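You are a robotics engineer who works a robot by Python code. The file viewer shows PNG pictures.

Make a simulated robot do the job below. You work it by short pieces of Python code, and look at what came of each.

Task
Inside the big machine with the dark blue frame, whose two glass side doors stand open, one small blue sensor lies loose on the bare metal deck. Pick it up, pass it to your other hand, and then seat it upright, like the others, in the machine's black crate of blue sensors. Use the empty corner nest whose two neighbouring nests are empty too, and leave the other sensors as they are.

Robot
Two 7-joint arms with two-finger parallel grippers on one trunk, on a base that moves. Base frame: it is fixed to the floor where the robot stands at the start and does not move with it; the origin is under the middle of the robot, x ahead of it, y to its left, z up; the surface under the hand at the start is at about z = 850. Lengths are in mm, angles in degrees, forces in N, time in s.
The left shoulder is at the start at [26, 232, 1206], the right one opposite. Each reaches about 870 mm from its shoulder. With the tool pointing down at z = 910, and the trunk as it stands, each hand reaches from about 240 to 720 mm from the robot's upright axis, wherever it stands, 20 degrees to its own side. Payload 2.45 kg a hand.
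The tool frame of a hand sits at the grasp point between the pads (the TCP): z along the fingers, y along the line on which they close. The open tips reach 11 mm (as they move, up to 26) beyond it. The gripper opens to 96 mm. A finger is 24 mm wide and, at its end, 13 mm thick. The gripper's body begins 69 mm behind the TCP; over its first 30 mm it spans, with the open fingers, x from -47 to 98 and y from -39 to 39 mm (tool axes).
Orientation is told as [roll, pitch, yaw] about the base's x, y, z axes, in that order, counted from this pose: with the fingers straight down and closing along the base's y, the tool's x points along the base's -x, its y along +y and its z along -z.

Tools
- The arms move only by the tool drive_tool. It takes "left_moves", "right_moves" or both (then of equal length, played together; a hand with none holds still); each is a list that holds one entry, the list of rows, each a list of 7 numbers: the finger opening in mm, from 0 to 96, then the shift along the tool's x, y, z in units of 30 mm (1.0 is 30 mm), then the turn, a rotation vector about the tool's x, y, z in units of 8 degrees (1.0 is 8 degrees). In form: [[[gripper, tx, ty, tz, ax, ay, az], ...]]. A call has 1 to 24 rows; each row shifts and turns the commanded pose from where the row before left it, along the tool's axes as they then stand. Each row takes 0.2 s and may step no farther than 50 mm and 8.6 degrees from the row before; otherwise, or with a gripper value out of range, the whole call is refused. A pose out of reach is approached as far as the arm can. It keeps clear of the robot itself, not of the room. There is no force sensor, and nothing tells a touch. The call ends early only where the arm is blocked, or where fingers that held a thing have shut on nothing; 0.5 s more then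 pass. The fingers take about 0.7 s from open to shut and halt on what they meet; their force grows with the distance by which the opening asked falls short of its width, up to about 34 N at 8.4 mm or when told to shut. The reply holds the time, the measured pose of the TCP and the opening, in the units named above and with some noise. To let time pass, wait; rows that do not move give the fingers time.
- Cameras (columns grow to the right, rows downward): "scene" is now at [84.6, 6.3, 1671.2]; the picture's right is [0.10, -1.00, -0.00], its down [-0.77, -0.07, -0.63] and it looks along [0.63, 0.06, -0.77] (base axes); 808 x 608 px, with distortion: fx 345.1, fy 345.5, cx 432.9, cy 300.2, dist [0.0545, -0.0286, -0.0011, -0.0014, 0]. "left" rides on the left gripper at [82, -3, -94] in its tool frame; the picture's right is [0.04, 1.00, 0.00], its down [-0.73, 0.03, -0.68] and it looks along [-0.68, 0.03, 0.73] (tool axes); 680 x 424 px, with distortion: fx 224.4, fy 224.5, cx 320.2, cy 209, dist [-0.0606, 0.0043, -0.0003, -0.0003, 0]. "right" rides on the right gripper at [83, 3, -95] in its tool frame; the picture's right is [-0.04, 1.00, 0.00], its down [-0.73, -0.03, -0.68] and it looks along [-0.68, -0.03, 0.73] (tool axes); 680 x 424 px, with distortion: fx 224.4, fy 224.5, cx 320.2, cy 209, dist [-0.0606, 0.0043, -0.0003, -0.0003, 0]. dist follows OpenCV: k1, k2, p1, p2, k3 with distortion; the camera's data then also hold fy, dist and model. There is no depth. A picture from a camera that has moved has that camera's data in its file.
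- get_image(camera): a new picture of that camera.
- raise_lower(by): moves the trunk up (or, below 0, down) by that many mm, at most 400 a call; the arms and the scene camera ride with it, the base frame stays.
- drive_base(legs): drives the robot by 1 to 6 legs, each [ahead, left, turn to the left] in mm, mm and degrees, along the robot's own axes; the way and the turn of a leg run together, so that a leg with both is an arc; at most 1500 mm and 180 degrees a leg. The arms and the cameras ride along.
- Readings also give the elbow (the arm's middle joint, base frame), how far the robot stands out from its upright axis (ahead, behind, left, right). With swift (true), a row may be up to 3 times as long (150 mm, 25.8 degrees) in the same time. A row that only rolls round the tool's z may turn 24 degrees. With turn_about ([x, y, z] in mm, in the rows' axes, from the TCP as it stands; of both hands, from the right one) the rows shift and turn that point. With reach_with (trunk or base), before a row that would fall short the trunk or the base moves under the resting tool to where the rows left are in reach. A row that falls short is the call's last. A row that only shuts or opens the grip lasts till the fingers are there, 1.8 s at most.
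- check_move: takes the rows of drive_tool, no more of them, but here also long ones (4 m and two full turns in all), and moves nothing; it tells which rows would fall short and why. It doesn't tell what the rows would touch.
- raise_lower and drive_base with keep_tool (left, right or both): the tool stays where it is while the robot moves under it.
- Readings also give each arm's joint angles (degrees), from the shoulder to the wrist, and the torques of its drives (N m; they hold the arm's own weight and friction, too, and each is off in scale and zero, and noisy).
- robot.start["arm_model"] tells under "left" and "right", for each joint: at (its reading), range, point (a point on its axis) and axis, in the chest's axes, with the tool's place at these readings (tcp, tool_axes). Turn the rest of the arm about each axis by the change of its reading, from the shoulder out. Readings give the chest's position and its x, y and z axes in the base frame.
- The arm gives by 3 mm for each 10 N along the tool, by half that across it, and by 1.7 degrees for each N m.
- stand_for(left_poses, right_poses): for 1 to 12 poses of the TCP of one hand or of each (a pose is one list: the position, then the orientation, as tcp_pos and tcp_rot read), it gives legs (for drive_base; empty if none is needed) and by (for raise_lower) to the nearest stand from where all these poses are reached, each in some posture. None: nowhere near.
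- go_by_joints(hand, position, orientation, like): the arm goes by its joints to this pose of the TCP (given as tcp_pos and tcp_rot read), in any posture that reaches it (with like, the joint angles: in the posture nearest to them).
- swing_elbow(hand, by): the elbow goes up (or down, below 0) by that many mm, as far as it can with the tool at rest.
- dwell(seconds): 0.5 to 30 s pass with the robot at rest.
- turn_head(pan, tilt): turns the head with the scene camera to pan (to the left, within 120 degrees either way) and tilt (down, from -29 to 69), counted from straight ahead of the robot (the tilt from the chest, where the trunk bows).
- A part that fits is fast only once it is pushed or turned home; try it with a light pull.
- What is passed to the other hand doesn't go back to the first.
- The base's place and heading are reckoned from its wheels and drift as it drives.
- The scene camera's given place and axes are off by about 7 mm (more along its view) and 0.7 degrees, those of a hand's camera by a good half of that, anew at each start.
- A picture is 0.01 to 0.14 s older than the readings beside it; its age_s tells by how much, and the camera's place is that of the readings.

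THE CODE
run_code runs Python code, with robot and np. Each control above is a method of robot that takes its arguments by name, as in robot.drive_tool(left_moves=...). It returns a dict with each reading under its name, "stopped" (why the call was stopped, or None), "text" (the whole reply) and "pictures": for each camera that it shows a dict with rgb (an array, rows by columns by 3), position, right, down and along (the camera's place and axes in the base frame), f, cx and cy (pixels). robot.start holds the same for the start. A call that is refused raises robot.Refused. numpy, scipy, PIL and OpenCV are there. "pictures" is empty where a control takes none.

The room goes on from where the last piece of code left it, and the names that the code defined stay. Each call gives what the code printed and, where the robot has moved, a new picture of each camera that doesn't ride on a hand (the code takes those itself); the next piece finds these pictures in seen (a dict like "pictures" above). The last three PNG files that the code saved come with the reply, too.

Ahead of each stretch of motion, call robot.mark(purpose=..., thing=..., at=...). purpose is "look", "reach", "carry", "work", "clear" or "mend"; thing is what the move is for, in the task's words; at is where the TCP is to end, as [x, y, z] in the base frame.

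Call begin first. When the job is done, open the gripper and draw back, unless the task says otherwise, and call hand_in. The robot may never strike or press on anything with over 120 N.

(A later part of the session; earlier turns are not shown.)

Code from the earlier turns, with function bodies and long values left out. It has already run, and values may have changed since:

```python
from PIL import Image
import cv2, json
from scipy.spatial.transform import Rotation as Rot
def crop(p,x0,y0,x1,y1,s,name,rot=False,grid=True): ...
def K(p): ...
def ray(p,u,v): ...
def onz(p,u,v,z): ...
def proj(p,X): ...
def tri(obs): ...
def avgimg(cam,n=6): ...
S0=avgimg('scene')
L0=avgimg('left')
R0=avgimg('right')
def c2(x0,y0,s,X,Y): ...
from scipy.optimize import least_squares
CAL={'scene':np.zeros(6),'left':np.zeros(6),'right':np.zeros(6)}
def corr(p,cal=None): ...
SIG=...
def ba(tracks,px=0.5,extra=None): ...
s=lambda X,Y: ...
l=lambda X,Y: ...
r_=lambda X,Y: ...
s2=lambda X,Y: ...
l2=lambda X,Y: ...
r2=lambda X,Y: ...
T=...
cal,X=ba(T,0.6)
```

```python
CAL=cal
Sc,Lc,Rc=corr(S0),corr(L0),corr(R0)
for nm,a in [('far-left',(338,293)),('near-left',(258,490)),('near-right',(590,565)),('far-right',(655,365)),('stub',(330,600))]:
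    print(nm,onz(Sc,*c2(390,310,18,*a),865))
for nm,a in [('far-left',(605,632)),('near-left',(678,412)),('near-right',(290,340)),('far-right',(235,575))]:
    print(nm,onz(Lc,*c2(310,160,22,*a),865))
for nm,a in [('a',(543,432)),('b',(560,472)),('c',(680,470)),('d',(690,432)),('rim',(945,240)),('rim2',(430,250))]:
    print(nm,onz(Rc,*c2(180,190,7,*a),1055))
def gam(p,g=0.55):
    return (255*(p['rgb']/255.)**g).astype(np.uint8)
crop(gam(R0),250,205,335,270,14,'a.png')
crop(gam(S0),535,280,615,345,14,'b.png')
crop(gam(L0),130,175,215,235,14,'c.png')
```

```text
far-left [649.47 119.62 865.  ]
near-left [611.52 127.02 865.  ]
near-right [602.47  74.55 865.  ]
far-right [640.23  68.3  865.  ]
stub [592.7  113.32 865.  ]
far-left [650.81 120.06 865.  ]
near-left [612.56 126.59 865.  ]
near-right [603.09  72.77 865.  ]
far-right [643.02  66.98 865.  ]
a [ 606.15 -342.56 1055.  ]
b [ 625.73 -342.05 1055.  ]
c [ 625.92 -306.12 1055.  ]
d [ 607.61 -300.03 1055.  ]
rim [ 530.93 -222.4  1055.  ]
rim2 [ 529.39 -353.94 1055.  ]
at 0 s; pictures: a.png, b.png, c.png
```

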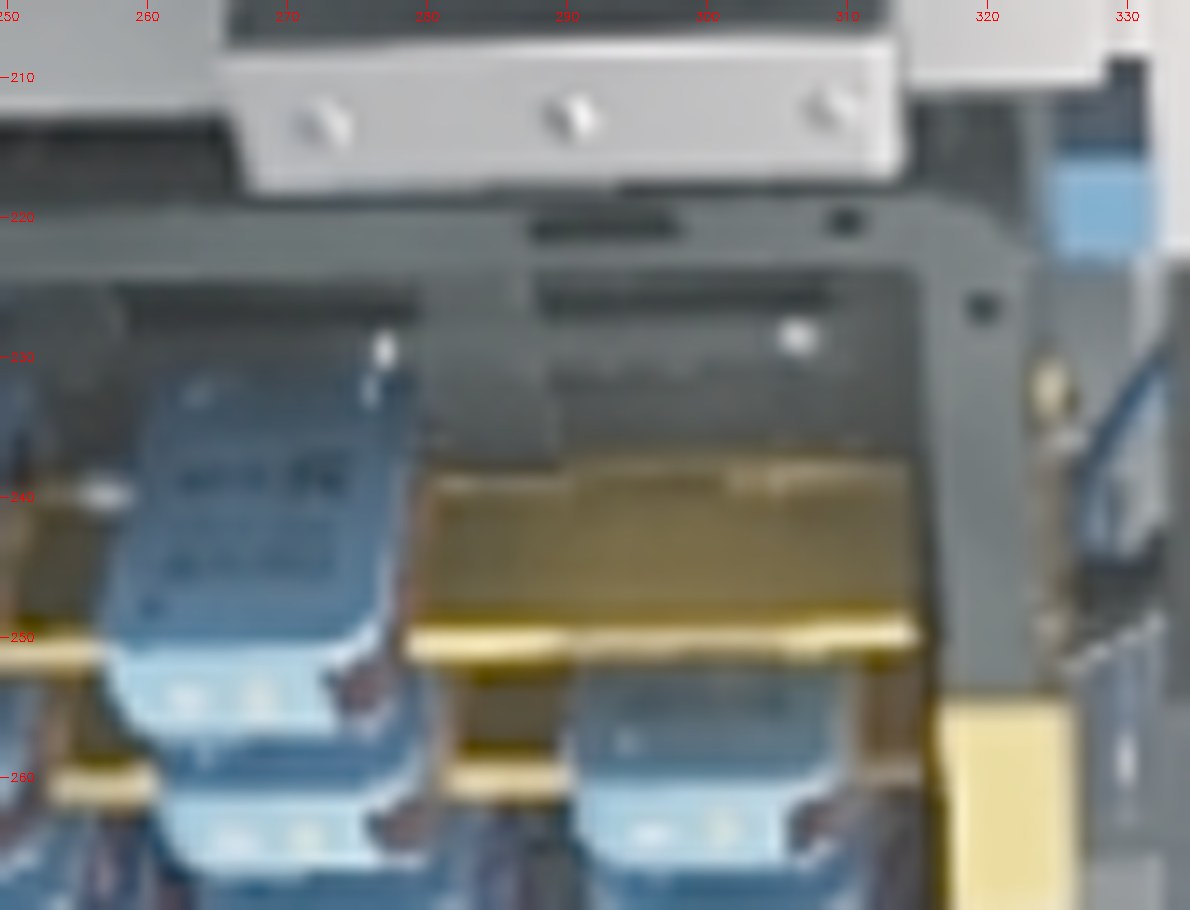

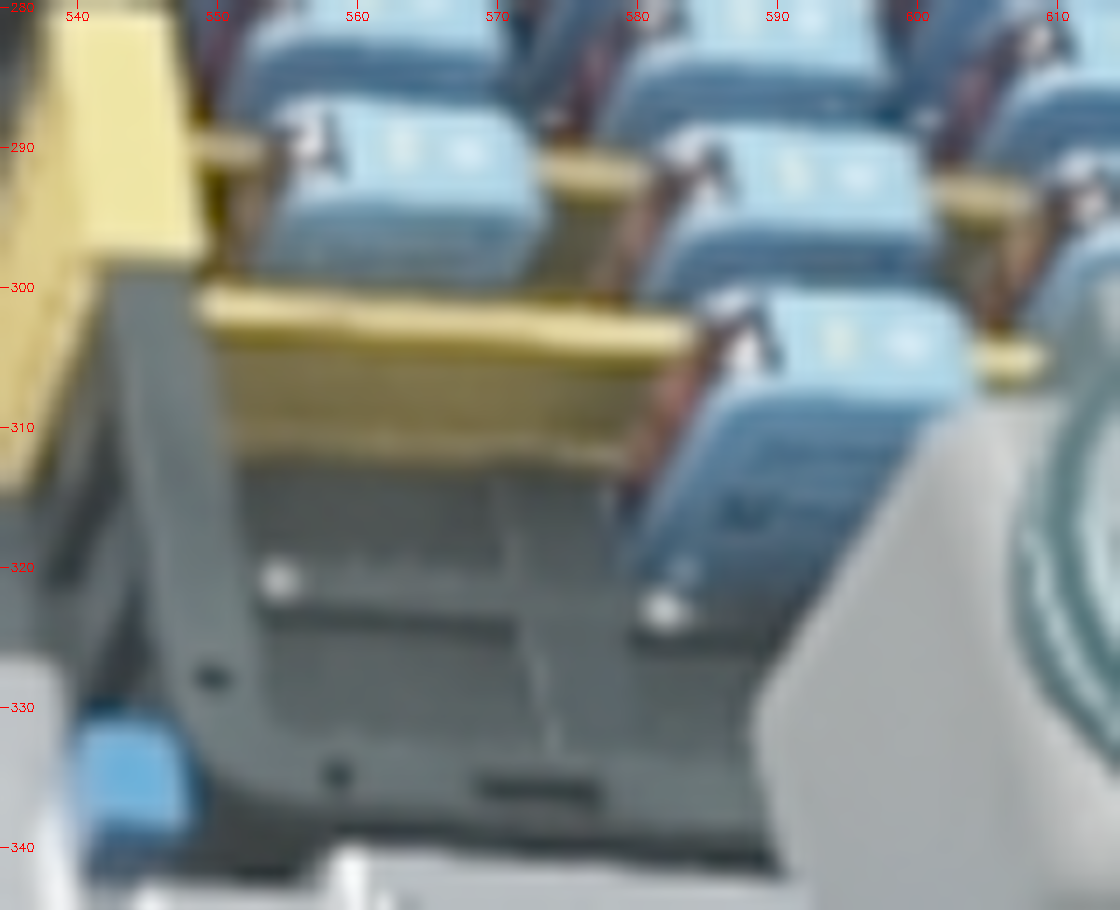

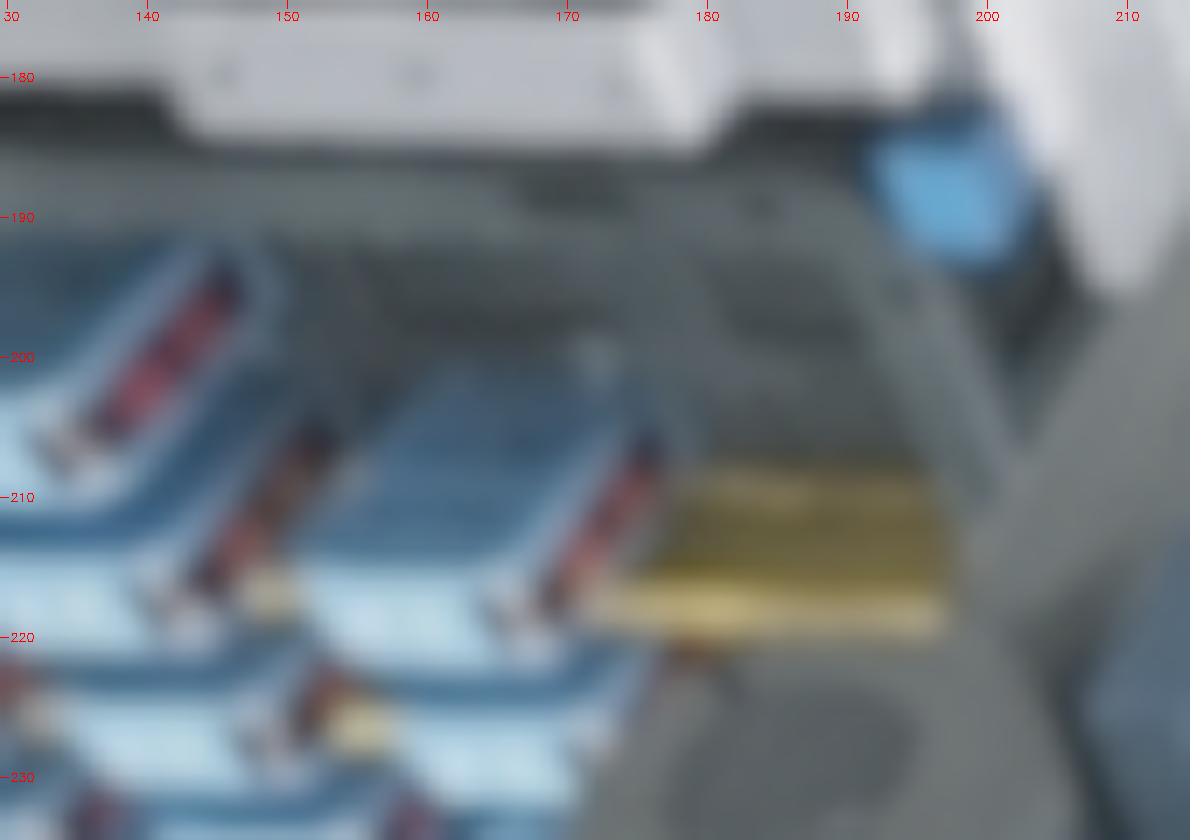

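```python
R00=np.diag([-1.,1,-1])
def Rof(rpy): return Rot.from_euler('xyz',rpy,degrees=True).as_matrix()@R00
def rpyof(R): return Rot.from_matrix(R@R00).as_euler('xyz',degrees=True)
AM=robot.start['arm_model']
def fk(h,q,st=None):
    st=st or robot.start
    m=AM[h];R=np.eye(3);t=np.zeros(3);pts=[]
    for i in range(7):
        a=np.array(m['axis'][i]);a/=np.linalg.norm(a);p=np.array(m['point'][i])
        pts.append(R@p+t)
        Ri=Rot.from_rotvec(a*np.radians(q[i]-m['at'][i])).as_matrix()
        t=R@(p-Ri@p)+t;R=R@Ri
    C=np.array(st['chest axes']).T;c=np.array(st['chest position'])
    return C@(R@np.array(m['tcp'])+t)+c, C@R@np.array(m['tool_axes']).T,[C@p+c for p in pts]
for h in ['left','right']:
    p,R,pts=fk(h,robot.start[h+'_joint angles']);print(p,rpyof(R),np.array(pts))
def ik(h,p,R,q0,st=None,w=0.002):
    rg=np.array(AM[h]['range'])
    def f(q):
        a,b,_=fk(h,q,st)
        return np.concatenate([(a-p),np.degrees(Rot.from_matrix(b@R.T).as_rotvec())*3,w*(q-q0)])
    s=least_squares(f,np.clip(q0,rg[:,0]+.1,rg[:,1]-.1),bounds=(rg[:,0],rg[:,1]))
    return s.x,np.linalg.norm(s.fun[:6])
def row(p0,R0_,p1,R1,g):
    return [float(g)]+list(R0_.T@(np.array(p1)-p0)/30)+list(np.degrees(Rot.from_matrix(R0_.T@R1).as_rotvec())/8)
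def rows_from(poses,gs):
    return [[float(x) for x in row(*poses[i],*poses[i+1],gs[i] if hasattr(gs,'__len__') else gs)] for i in range(len(poses)-1)]
st=robot.start
def cur(h,st): return np.array(st[h+'_tcp_pos']),Rof(st[h+'_tcp_rot'])
pl=[cur('left',st),(np.array([627,97,1000.]),Rof([0,0,-99.5])),(np.array([627,97,873.]),Rof([0,0,-99.5]))]
print(robot.check_move(left_moves=[rows_from(pl,96)])['text'])
pr=[cur('right',st),(np.array([578,-258,1150.]),Rof([0,0,90])),(np.array([578,-258,1050.]),Rof([0,0,90]))]
print(robot.check_move(right_moves=[rows_from(pr,96)])['text'])
# obstacles
print('box top corner',tri([(Sc,218,309),(Rc,666,210)]),tri([(Sc,218,309),(Lc,517,203)]))
print('box',tri([(Sc,268,259),(Rc,600,259)]))
print('post R',onz(Sc,685,490,848),onz(Rc,158,62,848))
print('post L',onz(Sc,40,425,848))
```

```text
[ 305.02   53.51 1329.07] [-0.13 -0.1   0.06] [[  25.62  161.4  1206.12]
 [  25.62  232.4  1206.19]
 [ 107.89  270.64 1254.88]
 [ 302.34  334.08 1384.53]
 [ 319.63  248.65 1444.58]
 [ 304.66   54.   1535.69]
 [ 304.79   53.9  1480.66]]
[ 319.17 -204.47 1238.73] [ 0.1  -0.02 -0.  ] [[  25.63 -161.4  1206.13]
 [  25.64 -232.4  1206.17]
 [  40.74 -297.7  1284.25]
 [ 101.25 -434.95 1474.43]
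 [ 182.32 -367.36 1481.36]
 [ 319.12 -204.83 1445.34]
 [ 319.13 -204.74 1390.41]]
every row is in reach
right hand would fall short: row 1, 2 (row 1: joint 1, 7 at its end (1 is at the shoulder); short by 129.0 mm and 42.0 degrees; another posture of the arm reaches the last pose; with reach_with the robot looks for a place from which the rows are in reach)
box top corner (array([ 549.91,  540.72, 1027.52]), [4.8, 4.8]) (array([ 529.8 ,  520.84, 1050.44]), [1.7, 1.7])
box (array([ 697.54,  475.44, 1048.42]), [1.3, 1.3])
post R [ 296.38 -513.62  848.  ] [ 298.29 -508.05  848.  ]
post L [306.09 932.62 848.  ]
at 0 s; pictures: scene
```

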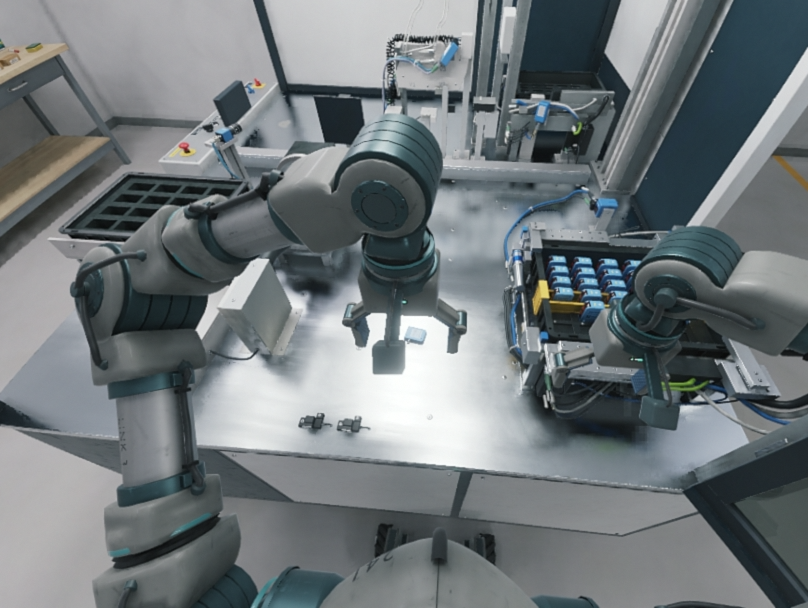

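```python
rng=np.random.default_rng(0)
def postures(h,p,R,n=40):
    rg=np.array(AM[h]['range']);out=[]
    for i in range(n):
        q0=rng.uniform(rg[:,0],rg[:,1]) if i else np.array(st[h+'_joint angles'])
        q,e=ik(h,np.array(p,float),R,q0)
        if e<0.5: out.append(q)
    out.sort(key=lambda q:(np.sign(q[5]),q[2]))
    for q in out: print(q.round(0),fk(h,q)[2][3].round(0))
for yaw in [90,-90]:
    print(yaw);postures('right',[578,-258,1055],Rof([0,0,yaw]),25)
pr=[cur('right',st),(np.array([578,-258,1150.]),Rof([0,0,-90])),(np.array([578,-258,1050.]),Rof([0,0,-90]))]
r=robot.check_move(right_moves=[rows_from(pr,96)]);print({k:v for k,v in r.items() if k!='pictures'})
```

```text
90
[  75.   33.  -50.   77.   67. -115.  -56.] [ 320. -398. 1138.]
[-61. 147.  51.  77. 119. -75. -58.] [ 301. -399. 1329.]
[-66. 144.  61.  77. 111. -80. -56.] [ 303. -412. 1304.]
[ 124.  -23.  139.   77. -130.  -68. -122.] [ 311. -117. 1361.]
[ 127.  -19.  147.   77. -138.  -64. -118.] [ 308. -136. 1378.]
[ 127.   25. -147.   77.  -45.   66.  115.] [ 298. -363. 1371.]
[ 127.   25. -147.   77.  -45.   66.  115.] [ 298. -363. 1371.]
[ 111.   37. -114.   77.  -72.   83.  125.] [ 304. -417. 1292.]
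[  75.   33.  -50.   77. -113.  115.  124.] [ 320. -398. 1138.]
[-63. 146.  56.  77. -65.  77. 123.] [ 302. -405. 1318.]
[-64. 145.  58.  77. -66.  78. 124.] [ 302. -408. 1313.]
[124. -23. 139.  77.  50.  68.  58.] [ 311. -117. 1361.]
-90
[ 124.   29. -138.   77.  127.  -70.  119.] [ 299. -382. 1352.]
[ 109.   38. -110.   77.  106.  -84.  126.] [ 304. -419. 1284.]
[102.  39. -99.  77.  99. -90. 127.] [ 307. -425. 1255.]
[  91.   39.  -79.   77.   87. -100.  128.] [ 312. -424. 1209.]
[  80.   36.  -60.   77.   75. -110.  126.] [ 317. -411. 1163.]
[  75.   33.  -50.   77.   67. -115.  124.] [ 320. -398. 1138.]
[  75.   33.  -50.   77.   67. -115.  124.] [ 320. -398. 1138.]
[-61. 147.  51.  77. 119. -75. 122.] [ 301. -399. 1329.]
[-66. 144.  61.  77. 111. -80. 124.] [ 303. -412. 1304.]
[ 110.   37. -112.   77.  -73.   83.  -55.] [ 304. -418. 1289.]
[ 105.   39. -103.   77.  -79.   88.  -53.] [ 306. -423. 1267.]
[  75.   33.  -50.   77. -113.  115.  -56.] [ 320. -398. 1138.]
[  75.   33.  -50.   77. -113.  115.  -56.] [ 320. -398. 1138.]
[-61. 147.  51.  77. -62.  75. -58.] [ 301. -399. 1329.]
[-65. 144.  60.  77. -68.  79. -56.] [ 303. -410. 1308.]
[-66. 144.  61.  77. -68.  80. -56.] [ 303. -411. 1307.]
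{'stopped': None, 'text': 'every row is in reach', 'every row is in reach': ''}
at 0 s; pictures: scene
```

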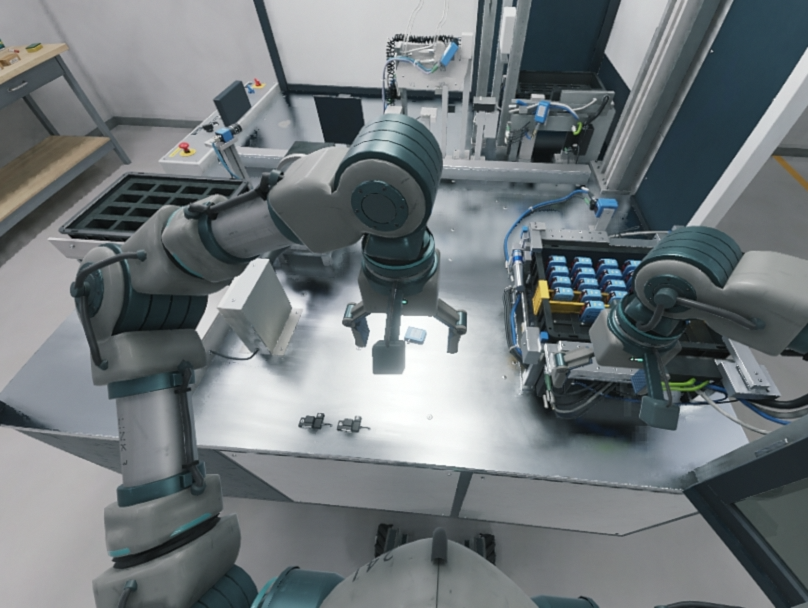

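```python
def rv2R(a,th):
    Kx=np.array([[0,-a[2],a[1]],[a[2],0,-a[0]],[-a[1],a[0],0]]);return np.eye(3)+np.sin(th)*Kx+(1-np.cos(th))*Kx@Kx
AX={h:np.array(AM[h]['axis'])/np.linalg.norm(AM[h]['axis'],axis=1)[:,None] for h in AM}
PT={h:np.array(AM[h]['point']) for h in AM}
def fkj(h,q,st):
    m=AM[h];R=np.array(st['chest axes']).T;t=np.array(st['chest position']);pts=[];axs=[]
    for i in range(7):
        a=AX[h][i];p=PT[h][i];pts.append(R@p+t);axs.append(R@a)
        Ri=rv2R(a,np.radians(q[i]-m['at'][i]));t=R@(p-Ri@p)+t;R=R@Ri
    P=R@np.array(m['tcp'])+t;pts=np.array(pts);axs=np.array(axs)
    J=np.vstack([np.cross(axs,P-pts).T,axs.T*200])
    return P,R@np.array(m['tool_axes']).T,pts,J
def follow(h,q,poses,st):
    rg=np.array(AM[h]['range']);q=np.array(q,float);Q=[q.copy()];E=0;EL=[]
    for p,R in poses:
        for it in range(12):
            P,Rr,pts,J=fkj(h,q,st)
            D=R@Rr.T
            e=np.concatenate([p-P,100*np.array([D[2,1]-D[1,2],D[0,2]-D[2,0],D[1,0]-D[0,1]])])
            if np.linalg.norm(e)<0.3:break
            mar=np.minimum(q-rg[:,0],rg[:,1]-q)
            dq=J.T@np.linalg.solve(J@J.T+25*np.eye(6),e)
            tow=(dq>0)==(q>rg.mean(1))
            W=np.diag(np.where(tow,np.clip(mar/25,0,1)**2,1))
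            dq=W@J.T@np.linalg.solve(J@W@J.T+25*np.eye(6),e)
            q=np.clip(q+np.degrees(dq),rg[:,0],rg[:,1])
        E=max(E,np.linalg.norm(e));Q.append(q.copy());EL.append(pts)
    return np.array(Q),E,np.array(EL)
def lin(A,B,n=None,dp=40,da=8):
    rv=Rot.from_matrix(A[1].T@B[1]).as_rotvec()
    n=n or int(np.ceil(max(np.linalg.norm(B[0]-A[0])/dp,np.degrees(np.linalg.norm(rv))/da,1)))
    return [(A[0]+(B[0]-A[0])*t,A[1]@Rot.from_rotvec(rv*t).as_matrix()) for t in np.arange(1,n+1)/n]
A=lambda *a:np.array(a,float)
pick=(A(627,97,873),Rof([0,0,-99.5]));lift=(A(627,97,950),pick[1])
Ql,E,EL=follow('left',st['left_joint angles'],lin(cur('left',st),lift),st);print(Ql[-1],E,EL[-1][3])
def hand(az,el,roll):
    zr=A(np.cos(np.radians(az))*np.cos(np.radians(el)),np.sin(np.radians(az))*np.cos(np.radians(el)),-np.sin(np.radians(el)))
    u=-zr;f=A(0,0,1)-u*u[2];f/=np.linalg.norm(f);f=rv2R(zr,np.radians(roll))@f
    return u,f,np.cross(u,f)
res=[]
for sg in [1,-1]:
  fin=(A(578,-258,1150),Rof([0,0,-90*sg]))
  for c in [A(520,-20,1120)]:
    for az in [45,65,90]:
      for el in [0,25,45,60]:
        for roll in [0,30,60,90,120]:
            u,f,w=hand(az,el,roll)
            RL=np.array([-u,f,-w]).T;RR=np.array([sg*f,-sg*w,-u]).T
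            Q1,E1,EL1=follow('left',Ql[-1],lin(lift,(c+15*w,RL),dp=70,da=15),st)
            Q2,E2,EL2=follow('right',st['right_joint angles'],lin(cur('right',st),(c+25*u,RR),dp=70,da=15),st)
            Q3,E3,EL3=follow('right',Q2[-1],lin((c+25*u,RR),fin,dp=70,da=15),st)
            ang=[np.degrees(Rot.from_matrix(a.T@b).magnitude()) for a,b in [(lift[1],RL),(R00,RR),(RR,fin[1])]]
            res.append((max(ang[:2])+ang[2],sg,az,el,roll,np.round(ang),round(max(E1,E2,E3),1),Q1[-1].round(0),Q2[-1].round(0),EL1[-1][3].round(0),EL2[-1][3].round(0)))
res.sort(key=lambda a:a[0])
for a in [a for a in res if a[6]<2][:25]: print(*a[1:])
print()
for a in [a for a in res if a[1]==-1][:8]: print(*a[1:])
```

```text
[ 83.48  12.42 -82.07  52.79  79.93 -90.04 -59.69] 0.048019926816812254 [ 364.45  276.78 1161.73]
1 90 45 0 [102.  98.  45.] 0.3 [  75.   15.  -91.  120.  -18. -105.   41.] [-61. 145.  62.  92. -30.  48. -58.] [ 350.  294. 1107.] [ 296. -405. 1332.]
1 65 60 0 [ 98. 117.  39.] 0.3 [ 52.  28. -66. 128. -16. -64.  35.] [-65. 146.  79. 100. -70.  59.  -1.] [ 276.  370. 1014.] [ 306. -397. 1319.]
1 65 45 0 [ 94. 120.  51.] 0.2 [ 57.  30. -71. 128. -16. -65.  26.] [-48. 146.  51. 108. -49.  25. -18.] [ 287.  379. 1036.] [ 265. -407. 1382.]
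1 90 25 0 [ 95. 107.  65.] 0.3 [  82.   15.  -97.  120.  -12. -106.   28.] [-60. 143.  50.  94.   9.  41. -95.] [ 359.  292. 1144.] [ 289. -420. 1326.]
1 90 45 30 [ 77. 125.  54.] 0.2 [ 76.  28. -76. 127.  17. -81.  30.] [-60. 146.  62.  92. -29.  48. -29.] [ 332.  369. 1127.] [ 296. -404. 1334.]
1 65 25 0 [ 90. 126.  69.] 0.2 [ 64.  32. -78. 128. -16. -67.  12.] [-54. 137.  48. 115.   9.   5. -85.] [ 300.  387. 1067.] [ 259. -448. 1341.]
1 90 25 30 [ 67. 130.  71.] 0.3 [ 87.  24. -83. 124.  27. -90.  20.] [-59. 144.  49.  94.  11.  42. -67.] [ 351.  342. 1183.] [ 289. -418. 1329.]
1 45 45 0 [ 90. 139.  63.] 0.2 [ 46.  35. -55. 125.   9. -35.   2.] [-48. 146.  55. 117. -96.  30.  46.] [ 245.  411. 1010.] [ 265. -403. 1386.]
1 65 60 30 [ 78. 146.  62.] 0.2 [ 59.  38. -58. 122.  41. -42.   5.] [-66. 146.  79. 100. -71.  59.  29.] [ 275.  426. 1068.] [ 307. -398. 1316.]
1 90 0 0 [ 90. 120.  90.] 0.3 [  90.   13. -104.  120.   -5. -108.   12.] [ -65.  147.   37.   92.   52.   58. -136.] [ 366.  283. 1188.] [ 308. -404. 1303.]
1 65 45 30 [ 70. 148.  70.] 0.2 [ 68.  38. -64. 123.  40. -50.  -0.] [-48. 146.  51. 108. -48.  25.  12.] [ 293.  423. 1102.] [ 264. -406. 1384.]
1 90 45 60 [ 56. 152.  74.] 0.3 [ 78.  34. -65. 116.  63. -63.   3.] [-60. 146.  62.  92. -29.  48.   2.] [ 320.  402. 1149.] [ 296. -404. 1334.]
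1 90 0 30 [ 61. 139.  94.] 0.2 [  97.   16.  -90.  118.   35. -100.    7.] [ -65.  147.   37.   92.   52.   58. -106.] [ 363.  296. 1236.] [ 308. -404. 1303.]
1 65 25 30 [ 63. 151.  83.] 0.2 [ 78.  35. -72. 124.  38. -62.  -8.] [-53. 138.  47. 115.  22.   5. -67.] [ 315.  408. 1143.] [ 258. -445. 1346.]
1 90 25 60 [ 41. 155.  86.] 0.2 [ 89.  26. -72. 110.  66. -80.  -1.] [-58. 144.  47.  94.  13.  42. -39.] [ 346.  359. 1200.] [ 288. -414. 1335.]
1 45 45 30 [ 70. 166.  86.] 0.2 [ 65.  39. -58. 112.  79. -41. -44.] [-48. 146.  55. 117. -96.  30.  76.] [ 285.  429. 1094.] [ 264. -402. 1387.]
1 65 0 30 [ 62. 155. 102.] 0.3 [ 88.  30. -82. 124.  35. -76. -17.] [ -64.  137.   43.  115.   91.   34. -147.] [ 338.  377. 1192.] [ 276. -453. 1294.]
1 45 25 30 [ 66. 167.  96.] 0.2 [ 73.  39. -64. 116.  65. -47. -44.] [-54. 139.  53. 127.  20. -26. -54.] [ 298.  428. 1126.] [ 264. -440. 1344.]
1 90 0 60 [ 31. 159. 104.] 0.2 [ 98.  14. -80. 100.  68. -97.  -8.] [-65. 147.  37.  92.  52.  58. -76.] [ 362.  289. 1252.] [ 308. -404. 1303.]
1 65 60 60 [ 64. 175.  89.] 0.3 [ 66.  34. -53. 101.  99. -56. -44.] [-66. 146.  79. 100. -71.  59.  59.] [ 303.  404. 1094.] [ 307. -398. 1317.]
1 65 45 60 [ 52. 175.  94.] 0.3 [ 75.  33. -59. 102.  91. -63. -39.] [-48. 146.  50. 108. -47.  25.  41.] [ 319.  397. 1132.] [ 264. -405. 1385.]
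1 65 25 60 [ 39. 176. 103.] 0.2 [ 85.  29. -66. 104.  81. -74. -35.] [-52. 139.  46. 115.  33.   6. -47.] [ 339.  374. 1180.] [ 258. -442. 1351.]
1 65 0 60 [ 34. 176. 117.] 0.2 [ 95.  21. -76. 104.  71. -88. -34.] [ -63.  138.   41.  115.   92.   35. -117.] [ 356.  328. 1232.] [ 277. -449. 1300.]

-1 90 60 30 [87. 66. 42.] 153.1 [ 66.  30. -70. 129.   9. -73.  38.] [ -66.  147.   79.   97.  -64.   61. -172.] [ 311.  379. 1080.] [ 309. -394. 1317.]
-1 90 45 60 [56. 54. 74.] 153.1 [ 78.  34. -65. 116.  63. -63.   3.] [ -66.  144.   71.   92.  -38.   51. -172.] [ 320.  402. 1149.] [ 300. -413. 1309.]
-1 90 45 30 [77. 74. 54.] 153.1 [ 76.  28. -76. 127.  17. -81.  30.] [ -66.  141.   76.  104.  -62.   46. -172.] [ 332.  369. 1127.] [ 292. -426. 1308.]
-1 90 60 60 [69. 42. 66.] 153.1 [ 68.  38. -60. 118.  60. -50.   5.] [ -66.  147.   77.   92.  -54.   62. -158.] [ 295.  422. 1106.] [ 310. -394. 1315.]
-1 65 60 0 [98. 71. 39.] 153.1 [ 52.  28. -66. 128. -16. -64.  35.] [ -66.  146.   80.  103.  -77.   59. -172.] [ 276.  370. 1014.] [ 306. -399. 1316.]
-1 90 60 0 [109.  94.  30.] 153.1 [  69.   15.  -85.  120.  -22. -103.   50.] [ -66.  145.   80.  111.  -86.   55. -172.] [ 340.  293. 1078.] [ 305. -403. 1315.]
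-1 65 45 30 [70. 56. 70.] 153.1 [ 68.  38. -64. 123.  40. -50.  -0.] [ -54.  142.   59.  108.  -59.   30. -160.] [ 293.  423. 1102.] [ 272. -422. 1355.]
-1 65 60 30 [78. 46. 62.] 153.1 [ 59.  38. -58. 122.  41. -42.   5.] [ -65.  147.   78.  100.  -70.   58. -151.] [ 275.  426. 1068.] [ 305. -397. 1322.]
at 0 s; pictures: none, as the robot has not moved
```

```python
crop(R0,460,140,680,370,5,'a.png')
crop(L0,360,130,560,360,5,'b.png')
crop(S0,180,120,400,370,4,'c.png')
print(tri([(Rc,563,301),(Lc,447,287)]))
print(onz(Sc,283,355,848),onz(Sc,302,311,848))
```

```text
(array([ 888.79,  500.11, 1067.43]), [0.6, 0.6])
[536.14 444.93 848.  ] [686.82 443.63 848.  ]
at 0 s; pictures: a.png, b.png, c.png
```

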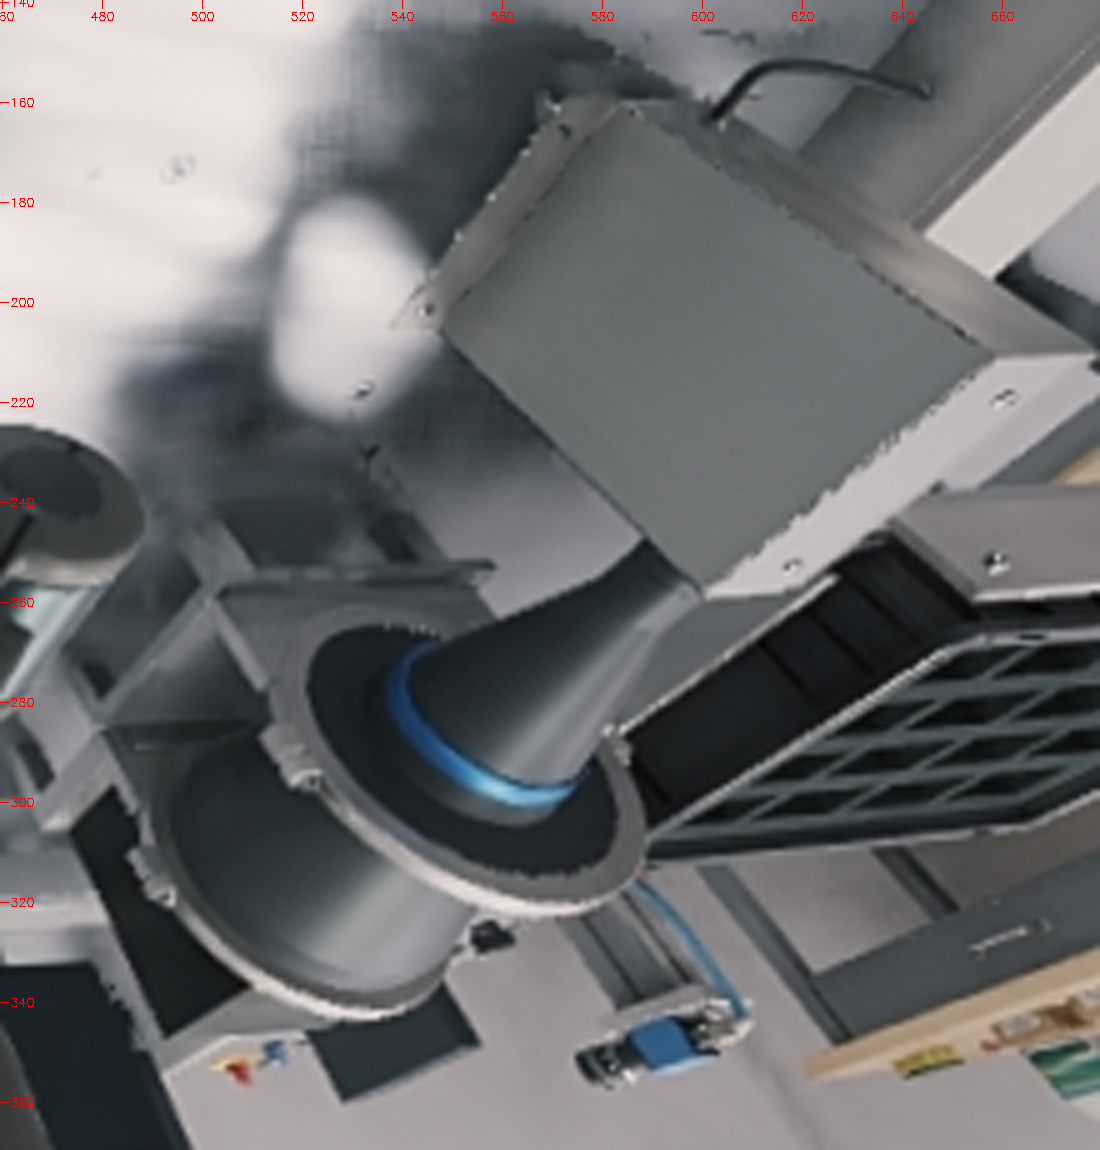

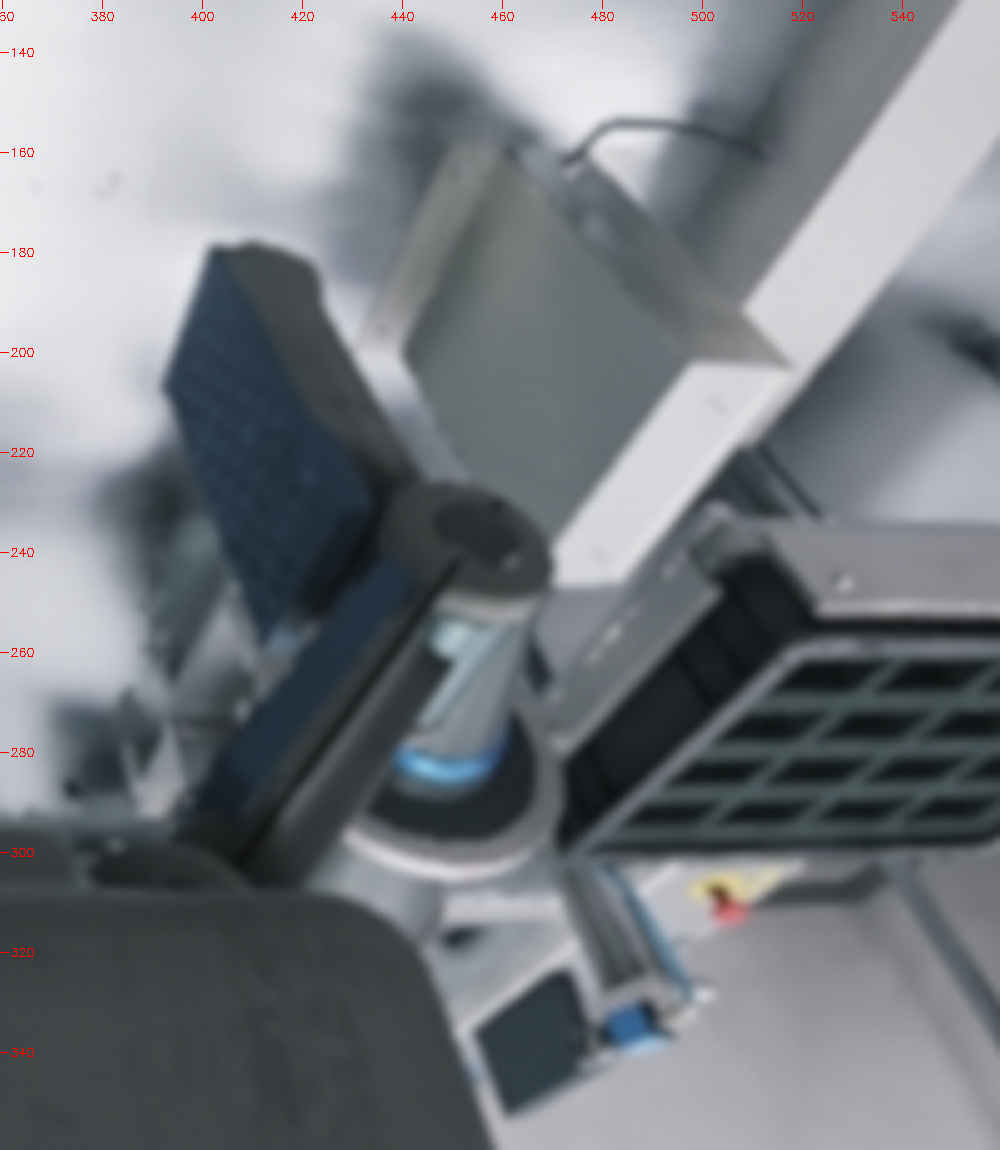

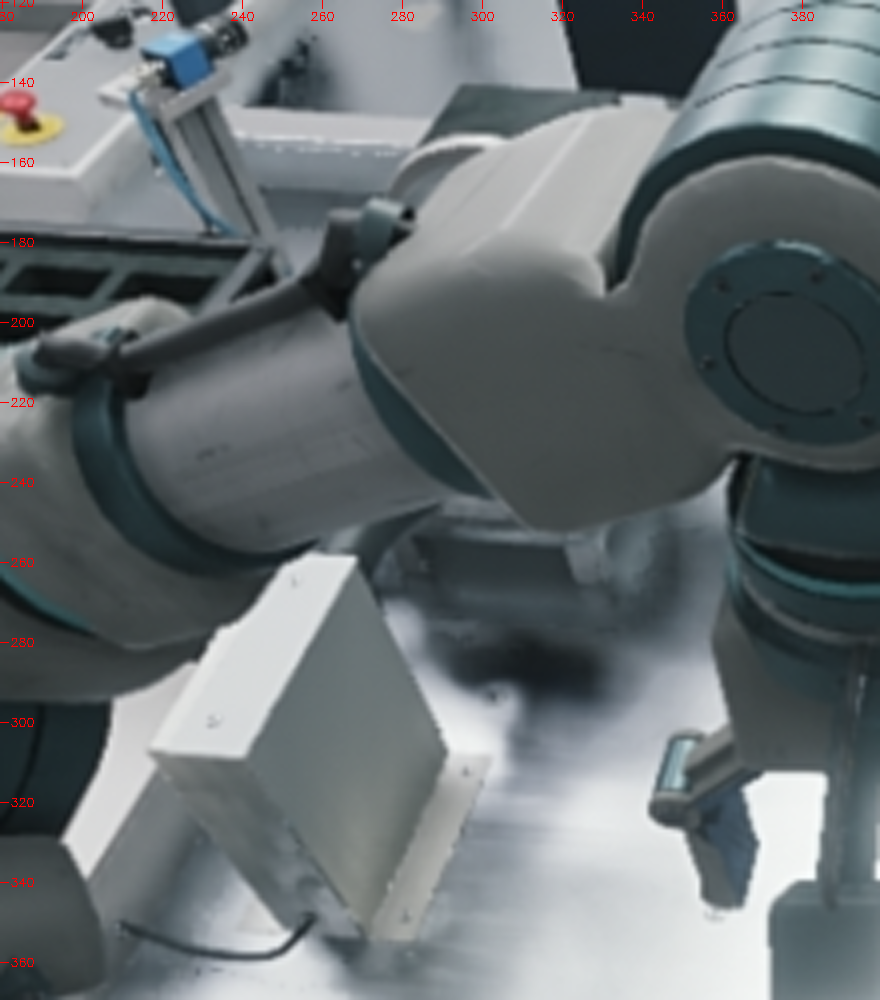

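```python
def state(n=5):
    rs=[robot.get_image(camera='left') for i in range(n)]
    s=dict(rs[-1])
    if 'left_tcp_pos' not in s: return None
    for h in ['left','right']:
        s[h+'_tcp_pos']=np.mean([r[h+'_tcp_pos'] for r in rs],0)
        s[h+'_tcp_rot']=rpyof(Rot.from_matrix([Rof(r[h+'_tcp_rot']) for r in rs]).mean().as_matrix())
    return s
def ease(n,k=0.25):
    t=(np.arange(n)+.5)/n;v=np.minimum(1,np.minimum(t,1-t)/k+0.15);return np.cumsum(v)/v.sum()
def bez(pts,Ra,Rb,n,rot_end=1.0,rot_start=0.0,k=0.25):
    pts=np.array(pts,float);tt=np.linspace(0,1,400)
    from math import comb
    m=len(pts)-1
    C=sum(comb(m,i)*((1-tt)**(m-i)*tt**i)[:,None]*pts[i] for i in range(m+1))
    s=np.r_[0,np.cumsum(np.linalg.norm(np.diff(C,axis=0),axis=1))];s=s/s[-1] if s[-1]>0 else tt
    rv=Rot.from_matrix(Ra.T@Rb).as_rotvec();out=[]
    for e in ease(n,k):
        p=np.array([np.interp(e,s,C[:,j]) for j in range(3)])
        out.append((p,Ra@Rot.from_rotvec(rv*np.clip((e-rot_start)/(rot_end-rot_start),0,1)).as_matrix()))
    return out
def lim(rows): 
    a=np.array(rows);return (np.linalg.norm(a[:,1:4],axis=1)*30).max().round(1),(np.linalg.norm(a[:,4:],axis=1)*8).max().round(1)
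def shot(cam,n=6):
    rs=[robot.get_image(camera=cam) for i in range(n)]
    ps=[r['pictures'][cam] for r in rs]
    p=dict(ps[-1]); p['rgb']=np.mean([q['rgb'].astype(float) for q in ps],0).round().astype(np.uint8)
    for k in ['position','right','down','along']: p[k]=np.mean([q[k] for q in ps],0)
    p['cam']=cam
    if 'left_tcp_pos' in rs[0]:
        for h in ['left','right']:
            p[h+'_pose']=(np.mean([r[h+'_tcp_pos'] for r in rs],0),Rot.from_matrix([Rof(r[h+'_tcp_rot']) for r in rs]).mean().as_matrix())
    return p
def full(p,name,s=2):
    im=Image.fromarray(p['rgb']);im.resize((int(im.width*s),int(im.height*s)),Image.LANCZOS).save(name)
c0=cur('left',st)
tgt=A(626,94,935)
path=bez([c0[0],A(600,90,1120),tgt],c0[1],Rof([0,0,-99.5]),16)
rows=rows_from([c0]+path,np.interp(np.arange(16),[0,5,11,15],[96,96,70,70]));print(lim(rows))
ck=robot.check_move(left_moves=[rows])['text'];print(ck)
if ck.startswith('every'):
    robot.mark(purpose='reach',thing='loose blue sensor',at=[626,94,875])
    r=robot.drive_tool(left_moves=[rows]);print(r['text']);CL=path[-1]
    L1=shot('left');S1=shot('scene');R1=shot('right');full(L1,'a.png');full(R1,'b.png');print(L1.get('left_pose'))
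```

```text
(np.float64(39.4), np.float64(7.6))
every row is in reach
time: 3.7
left_tcp_pos: [626.8, 92.8, 933.7]
left_tcp_rot: [0.0, 0.0, -99.8]
left_finger_gap: 70.4
left_joint angles: [88.3, 12.9, -96.0, 54.4, 91.2, -82.4, -58.1]
left_joint torques: [22.21, -0.87, 8.51, -1.35, 0.28, -0.13, 0.03]
left_elbow: [368.8, 279.0, 1182.0]
right_tcp_pos: [323.2, -206.2, 1236.2]
right_tcp_rot: [0.0, 0.2, 0.0]
right_finger_gap: 95.9
right_joint angles: [-9.2, 140.5, 40.3, 121.0, -37.3, 80.3, -130.1]
right_joint torques: [13.06, 3.52, 4.49, -7.56, 0.02, 0.13, -0.07]
right_elbow: [100.6, -434.2, 1475.6]
left joints allow a turn about the tool's z of: [110.0, -230.0]
trunk travel left (down, up): [-374.0, 193.0]
robot x, y, heading: [2.1, 2.2, 0.2]
stands out: [683.0, 276.0, 351.0, 516.0]
chest position: [10.2, -1.9, 1206.3]
chest axes: [[0.9995, 0.0, -0.0325], [0.0, 1.0, 0.0008], [0.0325, -0.0008, 0.9995]]
head pan, tilt: [5.5, 50.5]
None
at 4 s; pictures: scene, a.png, b.png
```

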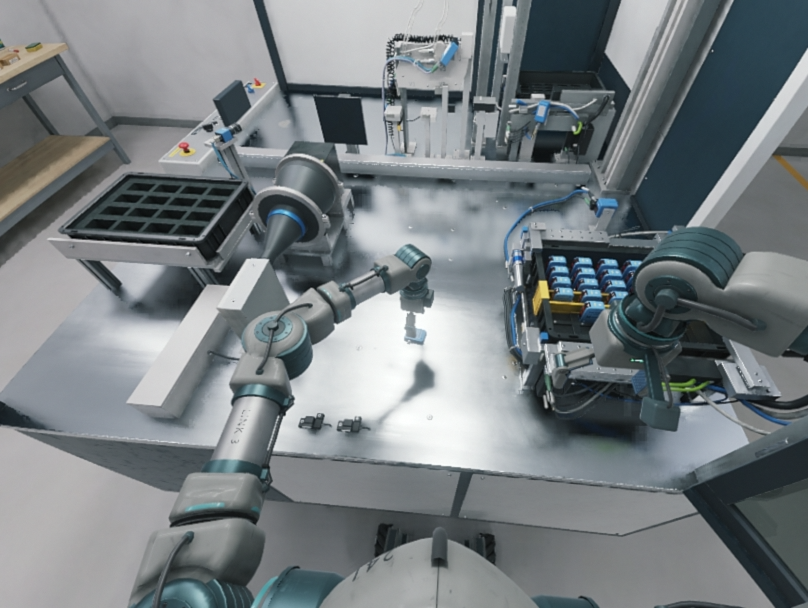

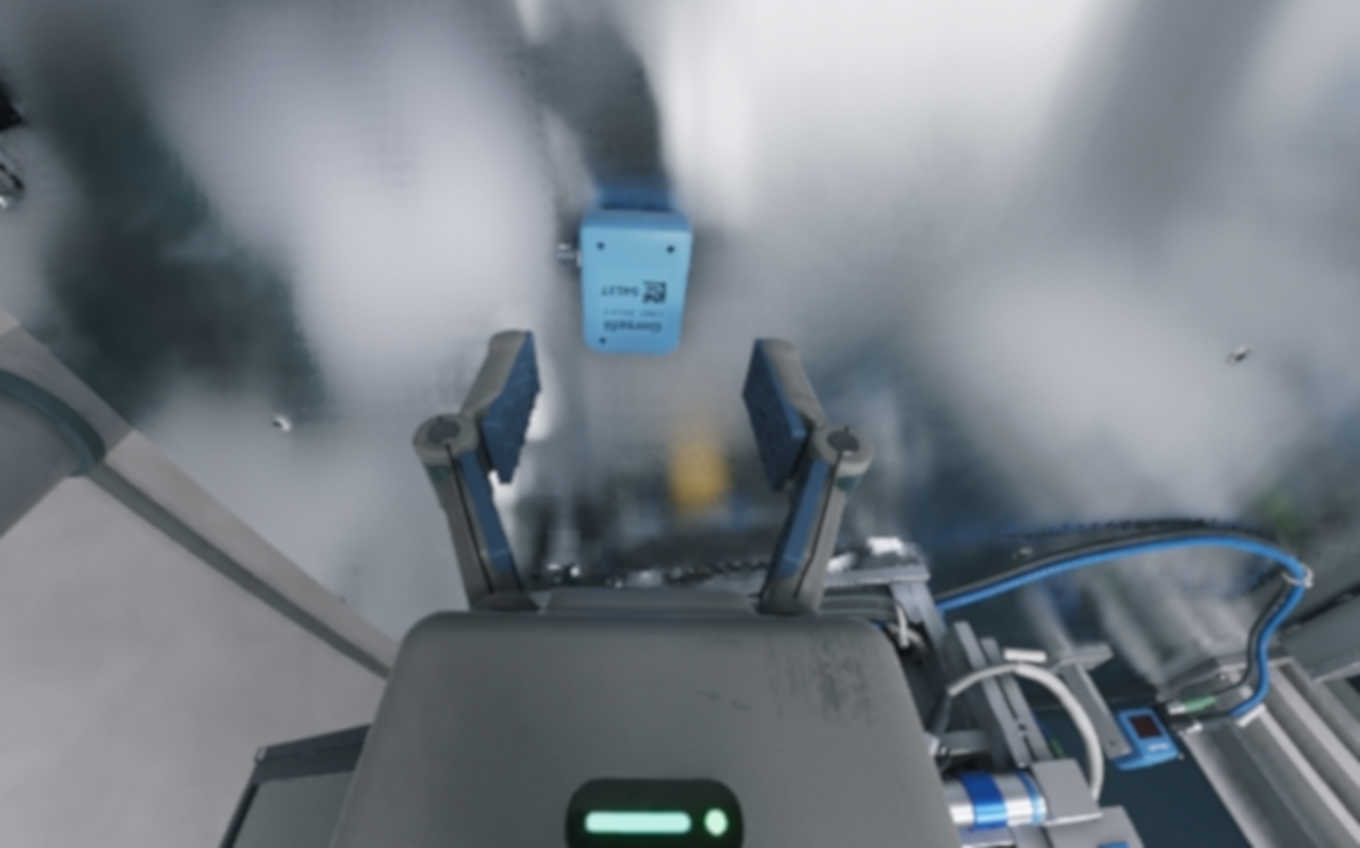

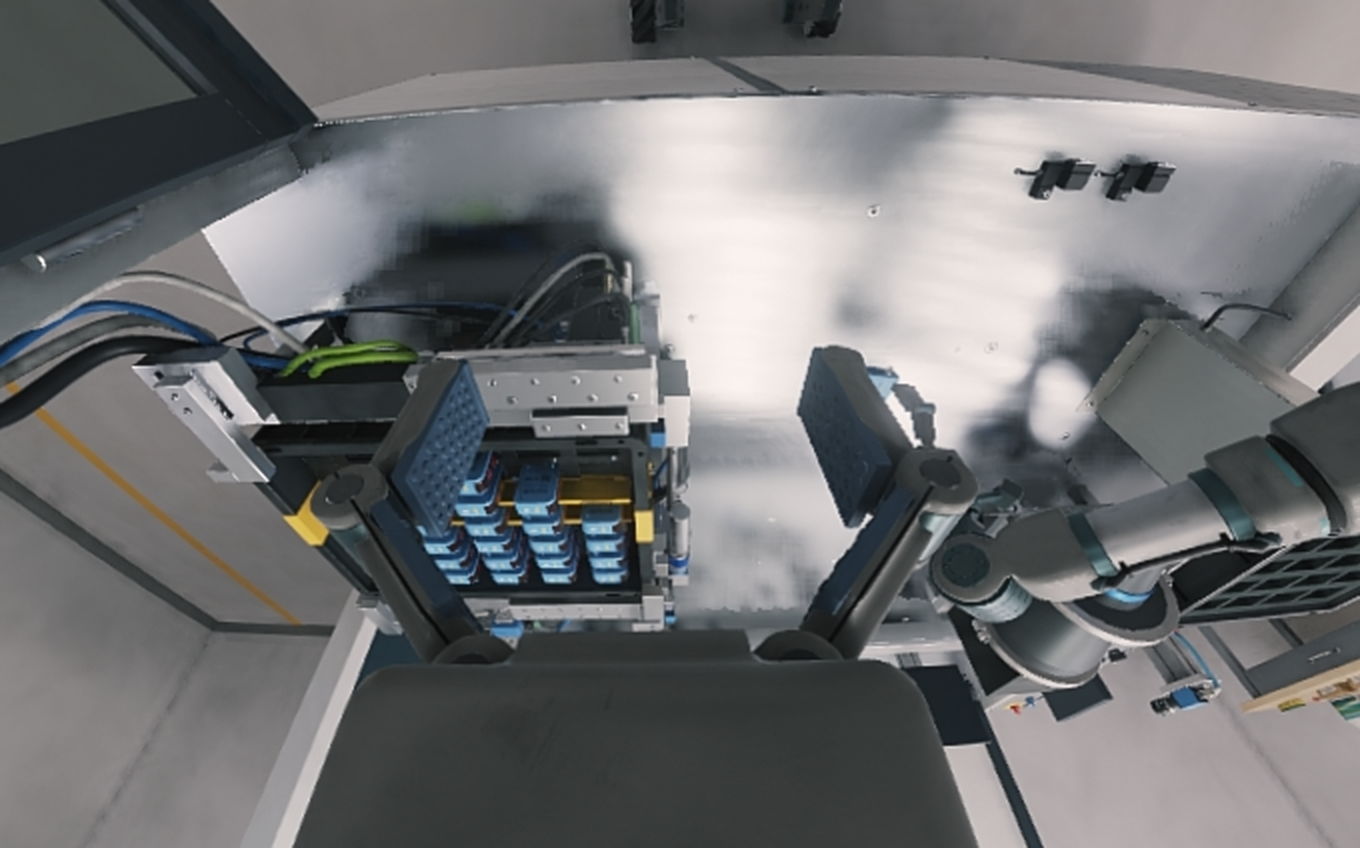

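```python
st1=r
crop(L1,240,80,410,200,7,'a.png')
crop(S1,395,300,440,355,16,'b.png')
print(proj(corr(L1),X['scr1']),proj(corr(L1),X['scr2']))
for p in [(619.5,177),(511,276)]:
    Y=onz(corr(L1),*p,848);print(Y,proj(Sc,Y),proj(Rc,Y),proj(Lc,Y))
ims=[]
def patch(p,u,v,h=12,s=12,g=1):
    u=int(round(u));v=int(round(v));c=p['rgb'][v-h:v+h+1,u-h:u+h+1]
    c=(255*(c/255.)**g).astype(np.uint8)
    im=cv2.resize(c,None,fx=s,fy=s,interpolation=cv2.INTER_CUBIC).copy();m=int((h+.5)*s)
    cv2.circle(im,(m,m),2,(255,0,0),-1);cv2.putText(im,f'{u},{v}',(3,14),0,0.5,(255,0,0),1);return im
Image.fromarray(np.vstack([np.hstack([patch(L1,140,211),patch(L1,619,177),patch(L1,511,276),patch(L1,279,285)]),np.hstack([patch(S0,450,259),patch(S0,452,230),patch(R0,385,260),patch(R0,378,281)])])).save('c.png')
print(robot.get_image(camera='left').keys())
```

```text
[[134.96 210.11]] [[280.28 280.14]]
[947.1   15.73 848.  ] [[450.08 259.92]] [[385.81 258.94]] [[304.49 242.75]]
[ 908.91 -179.17  848.  ] [[508.18 271.62]] [[333.24 254.39]] [[255.14 235.14]]
dict_keys(['stopped', 'text', 'taken', 'pictures'])
at 4 s; pictures: a.png, b.png, c.png
```

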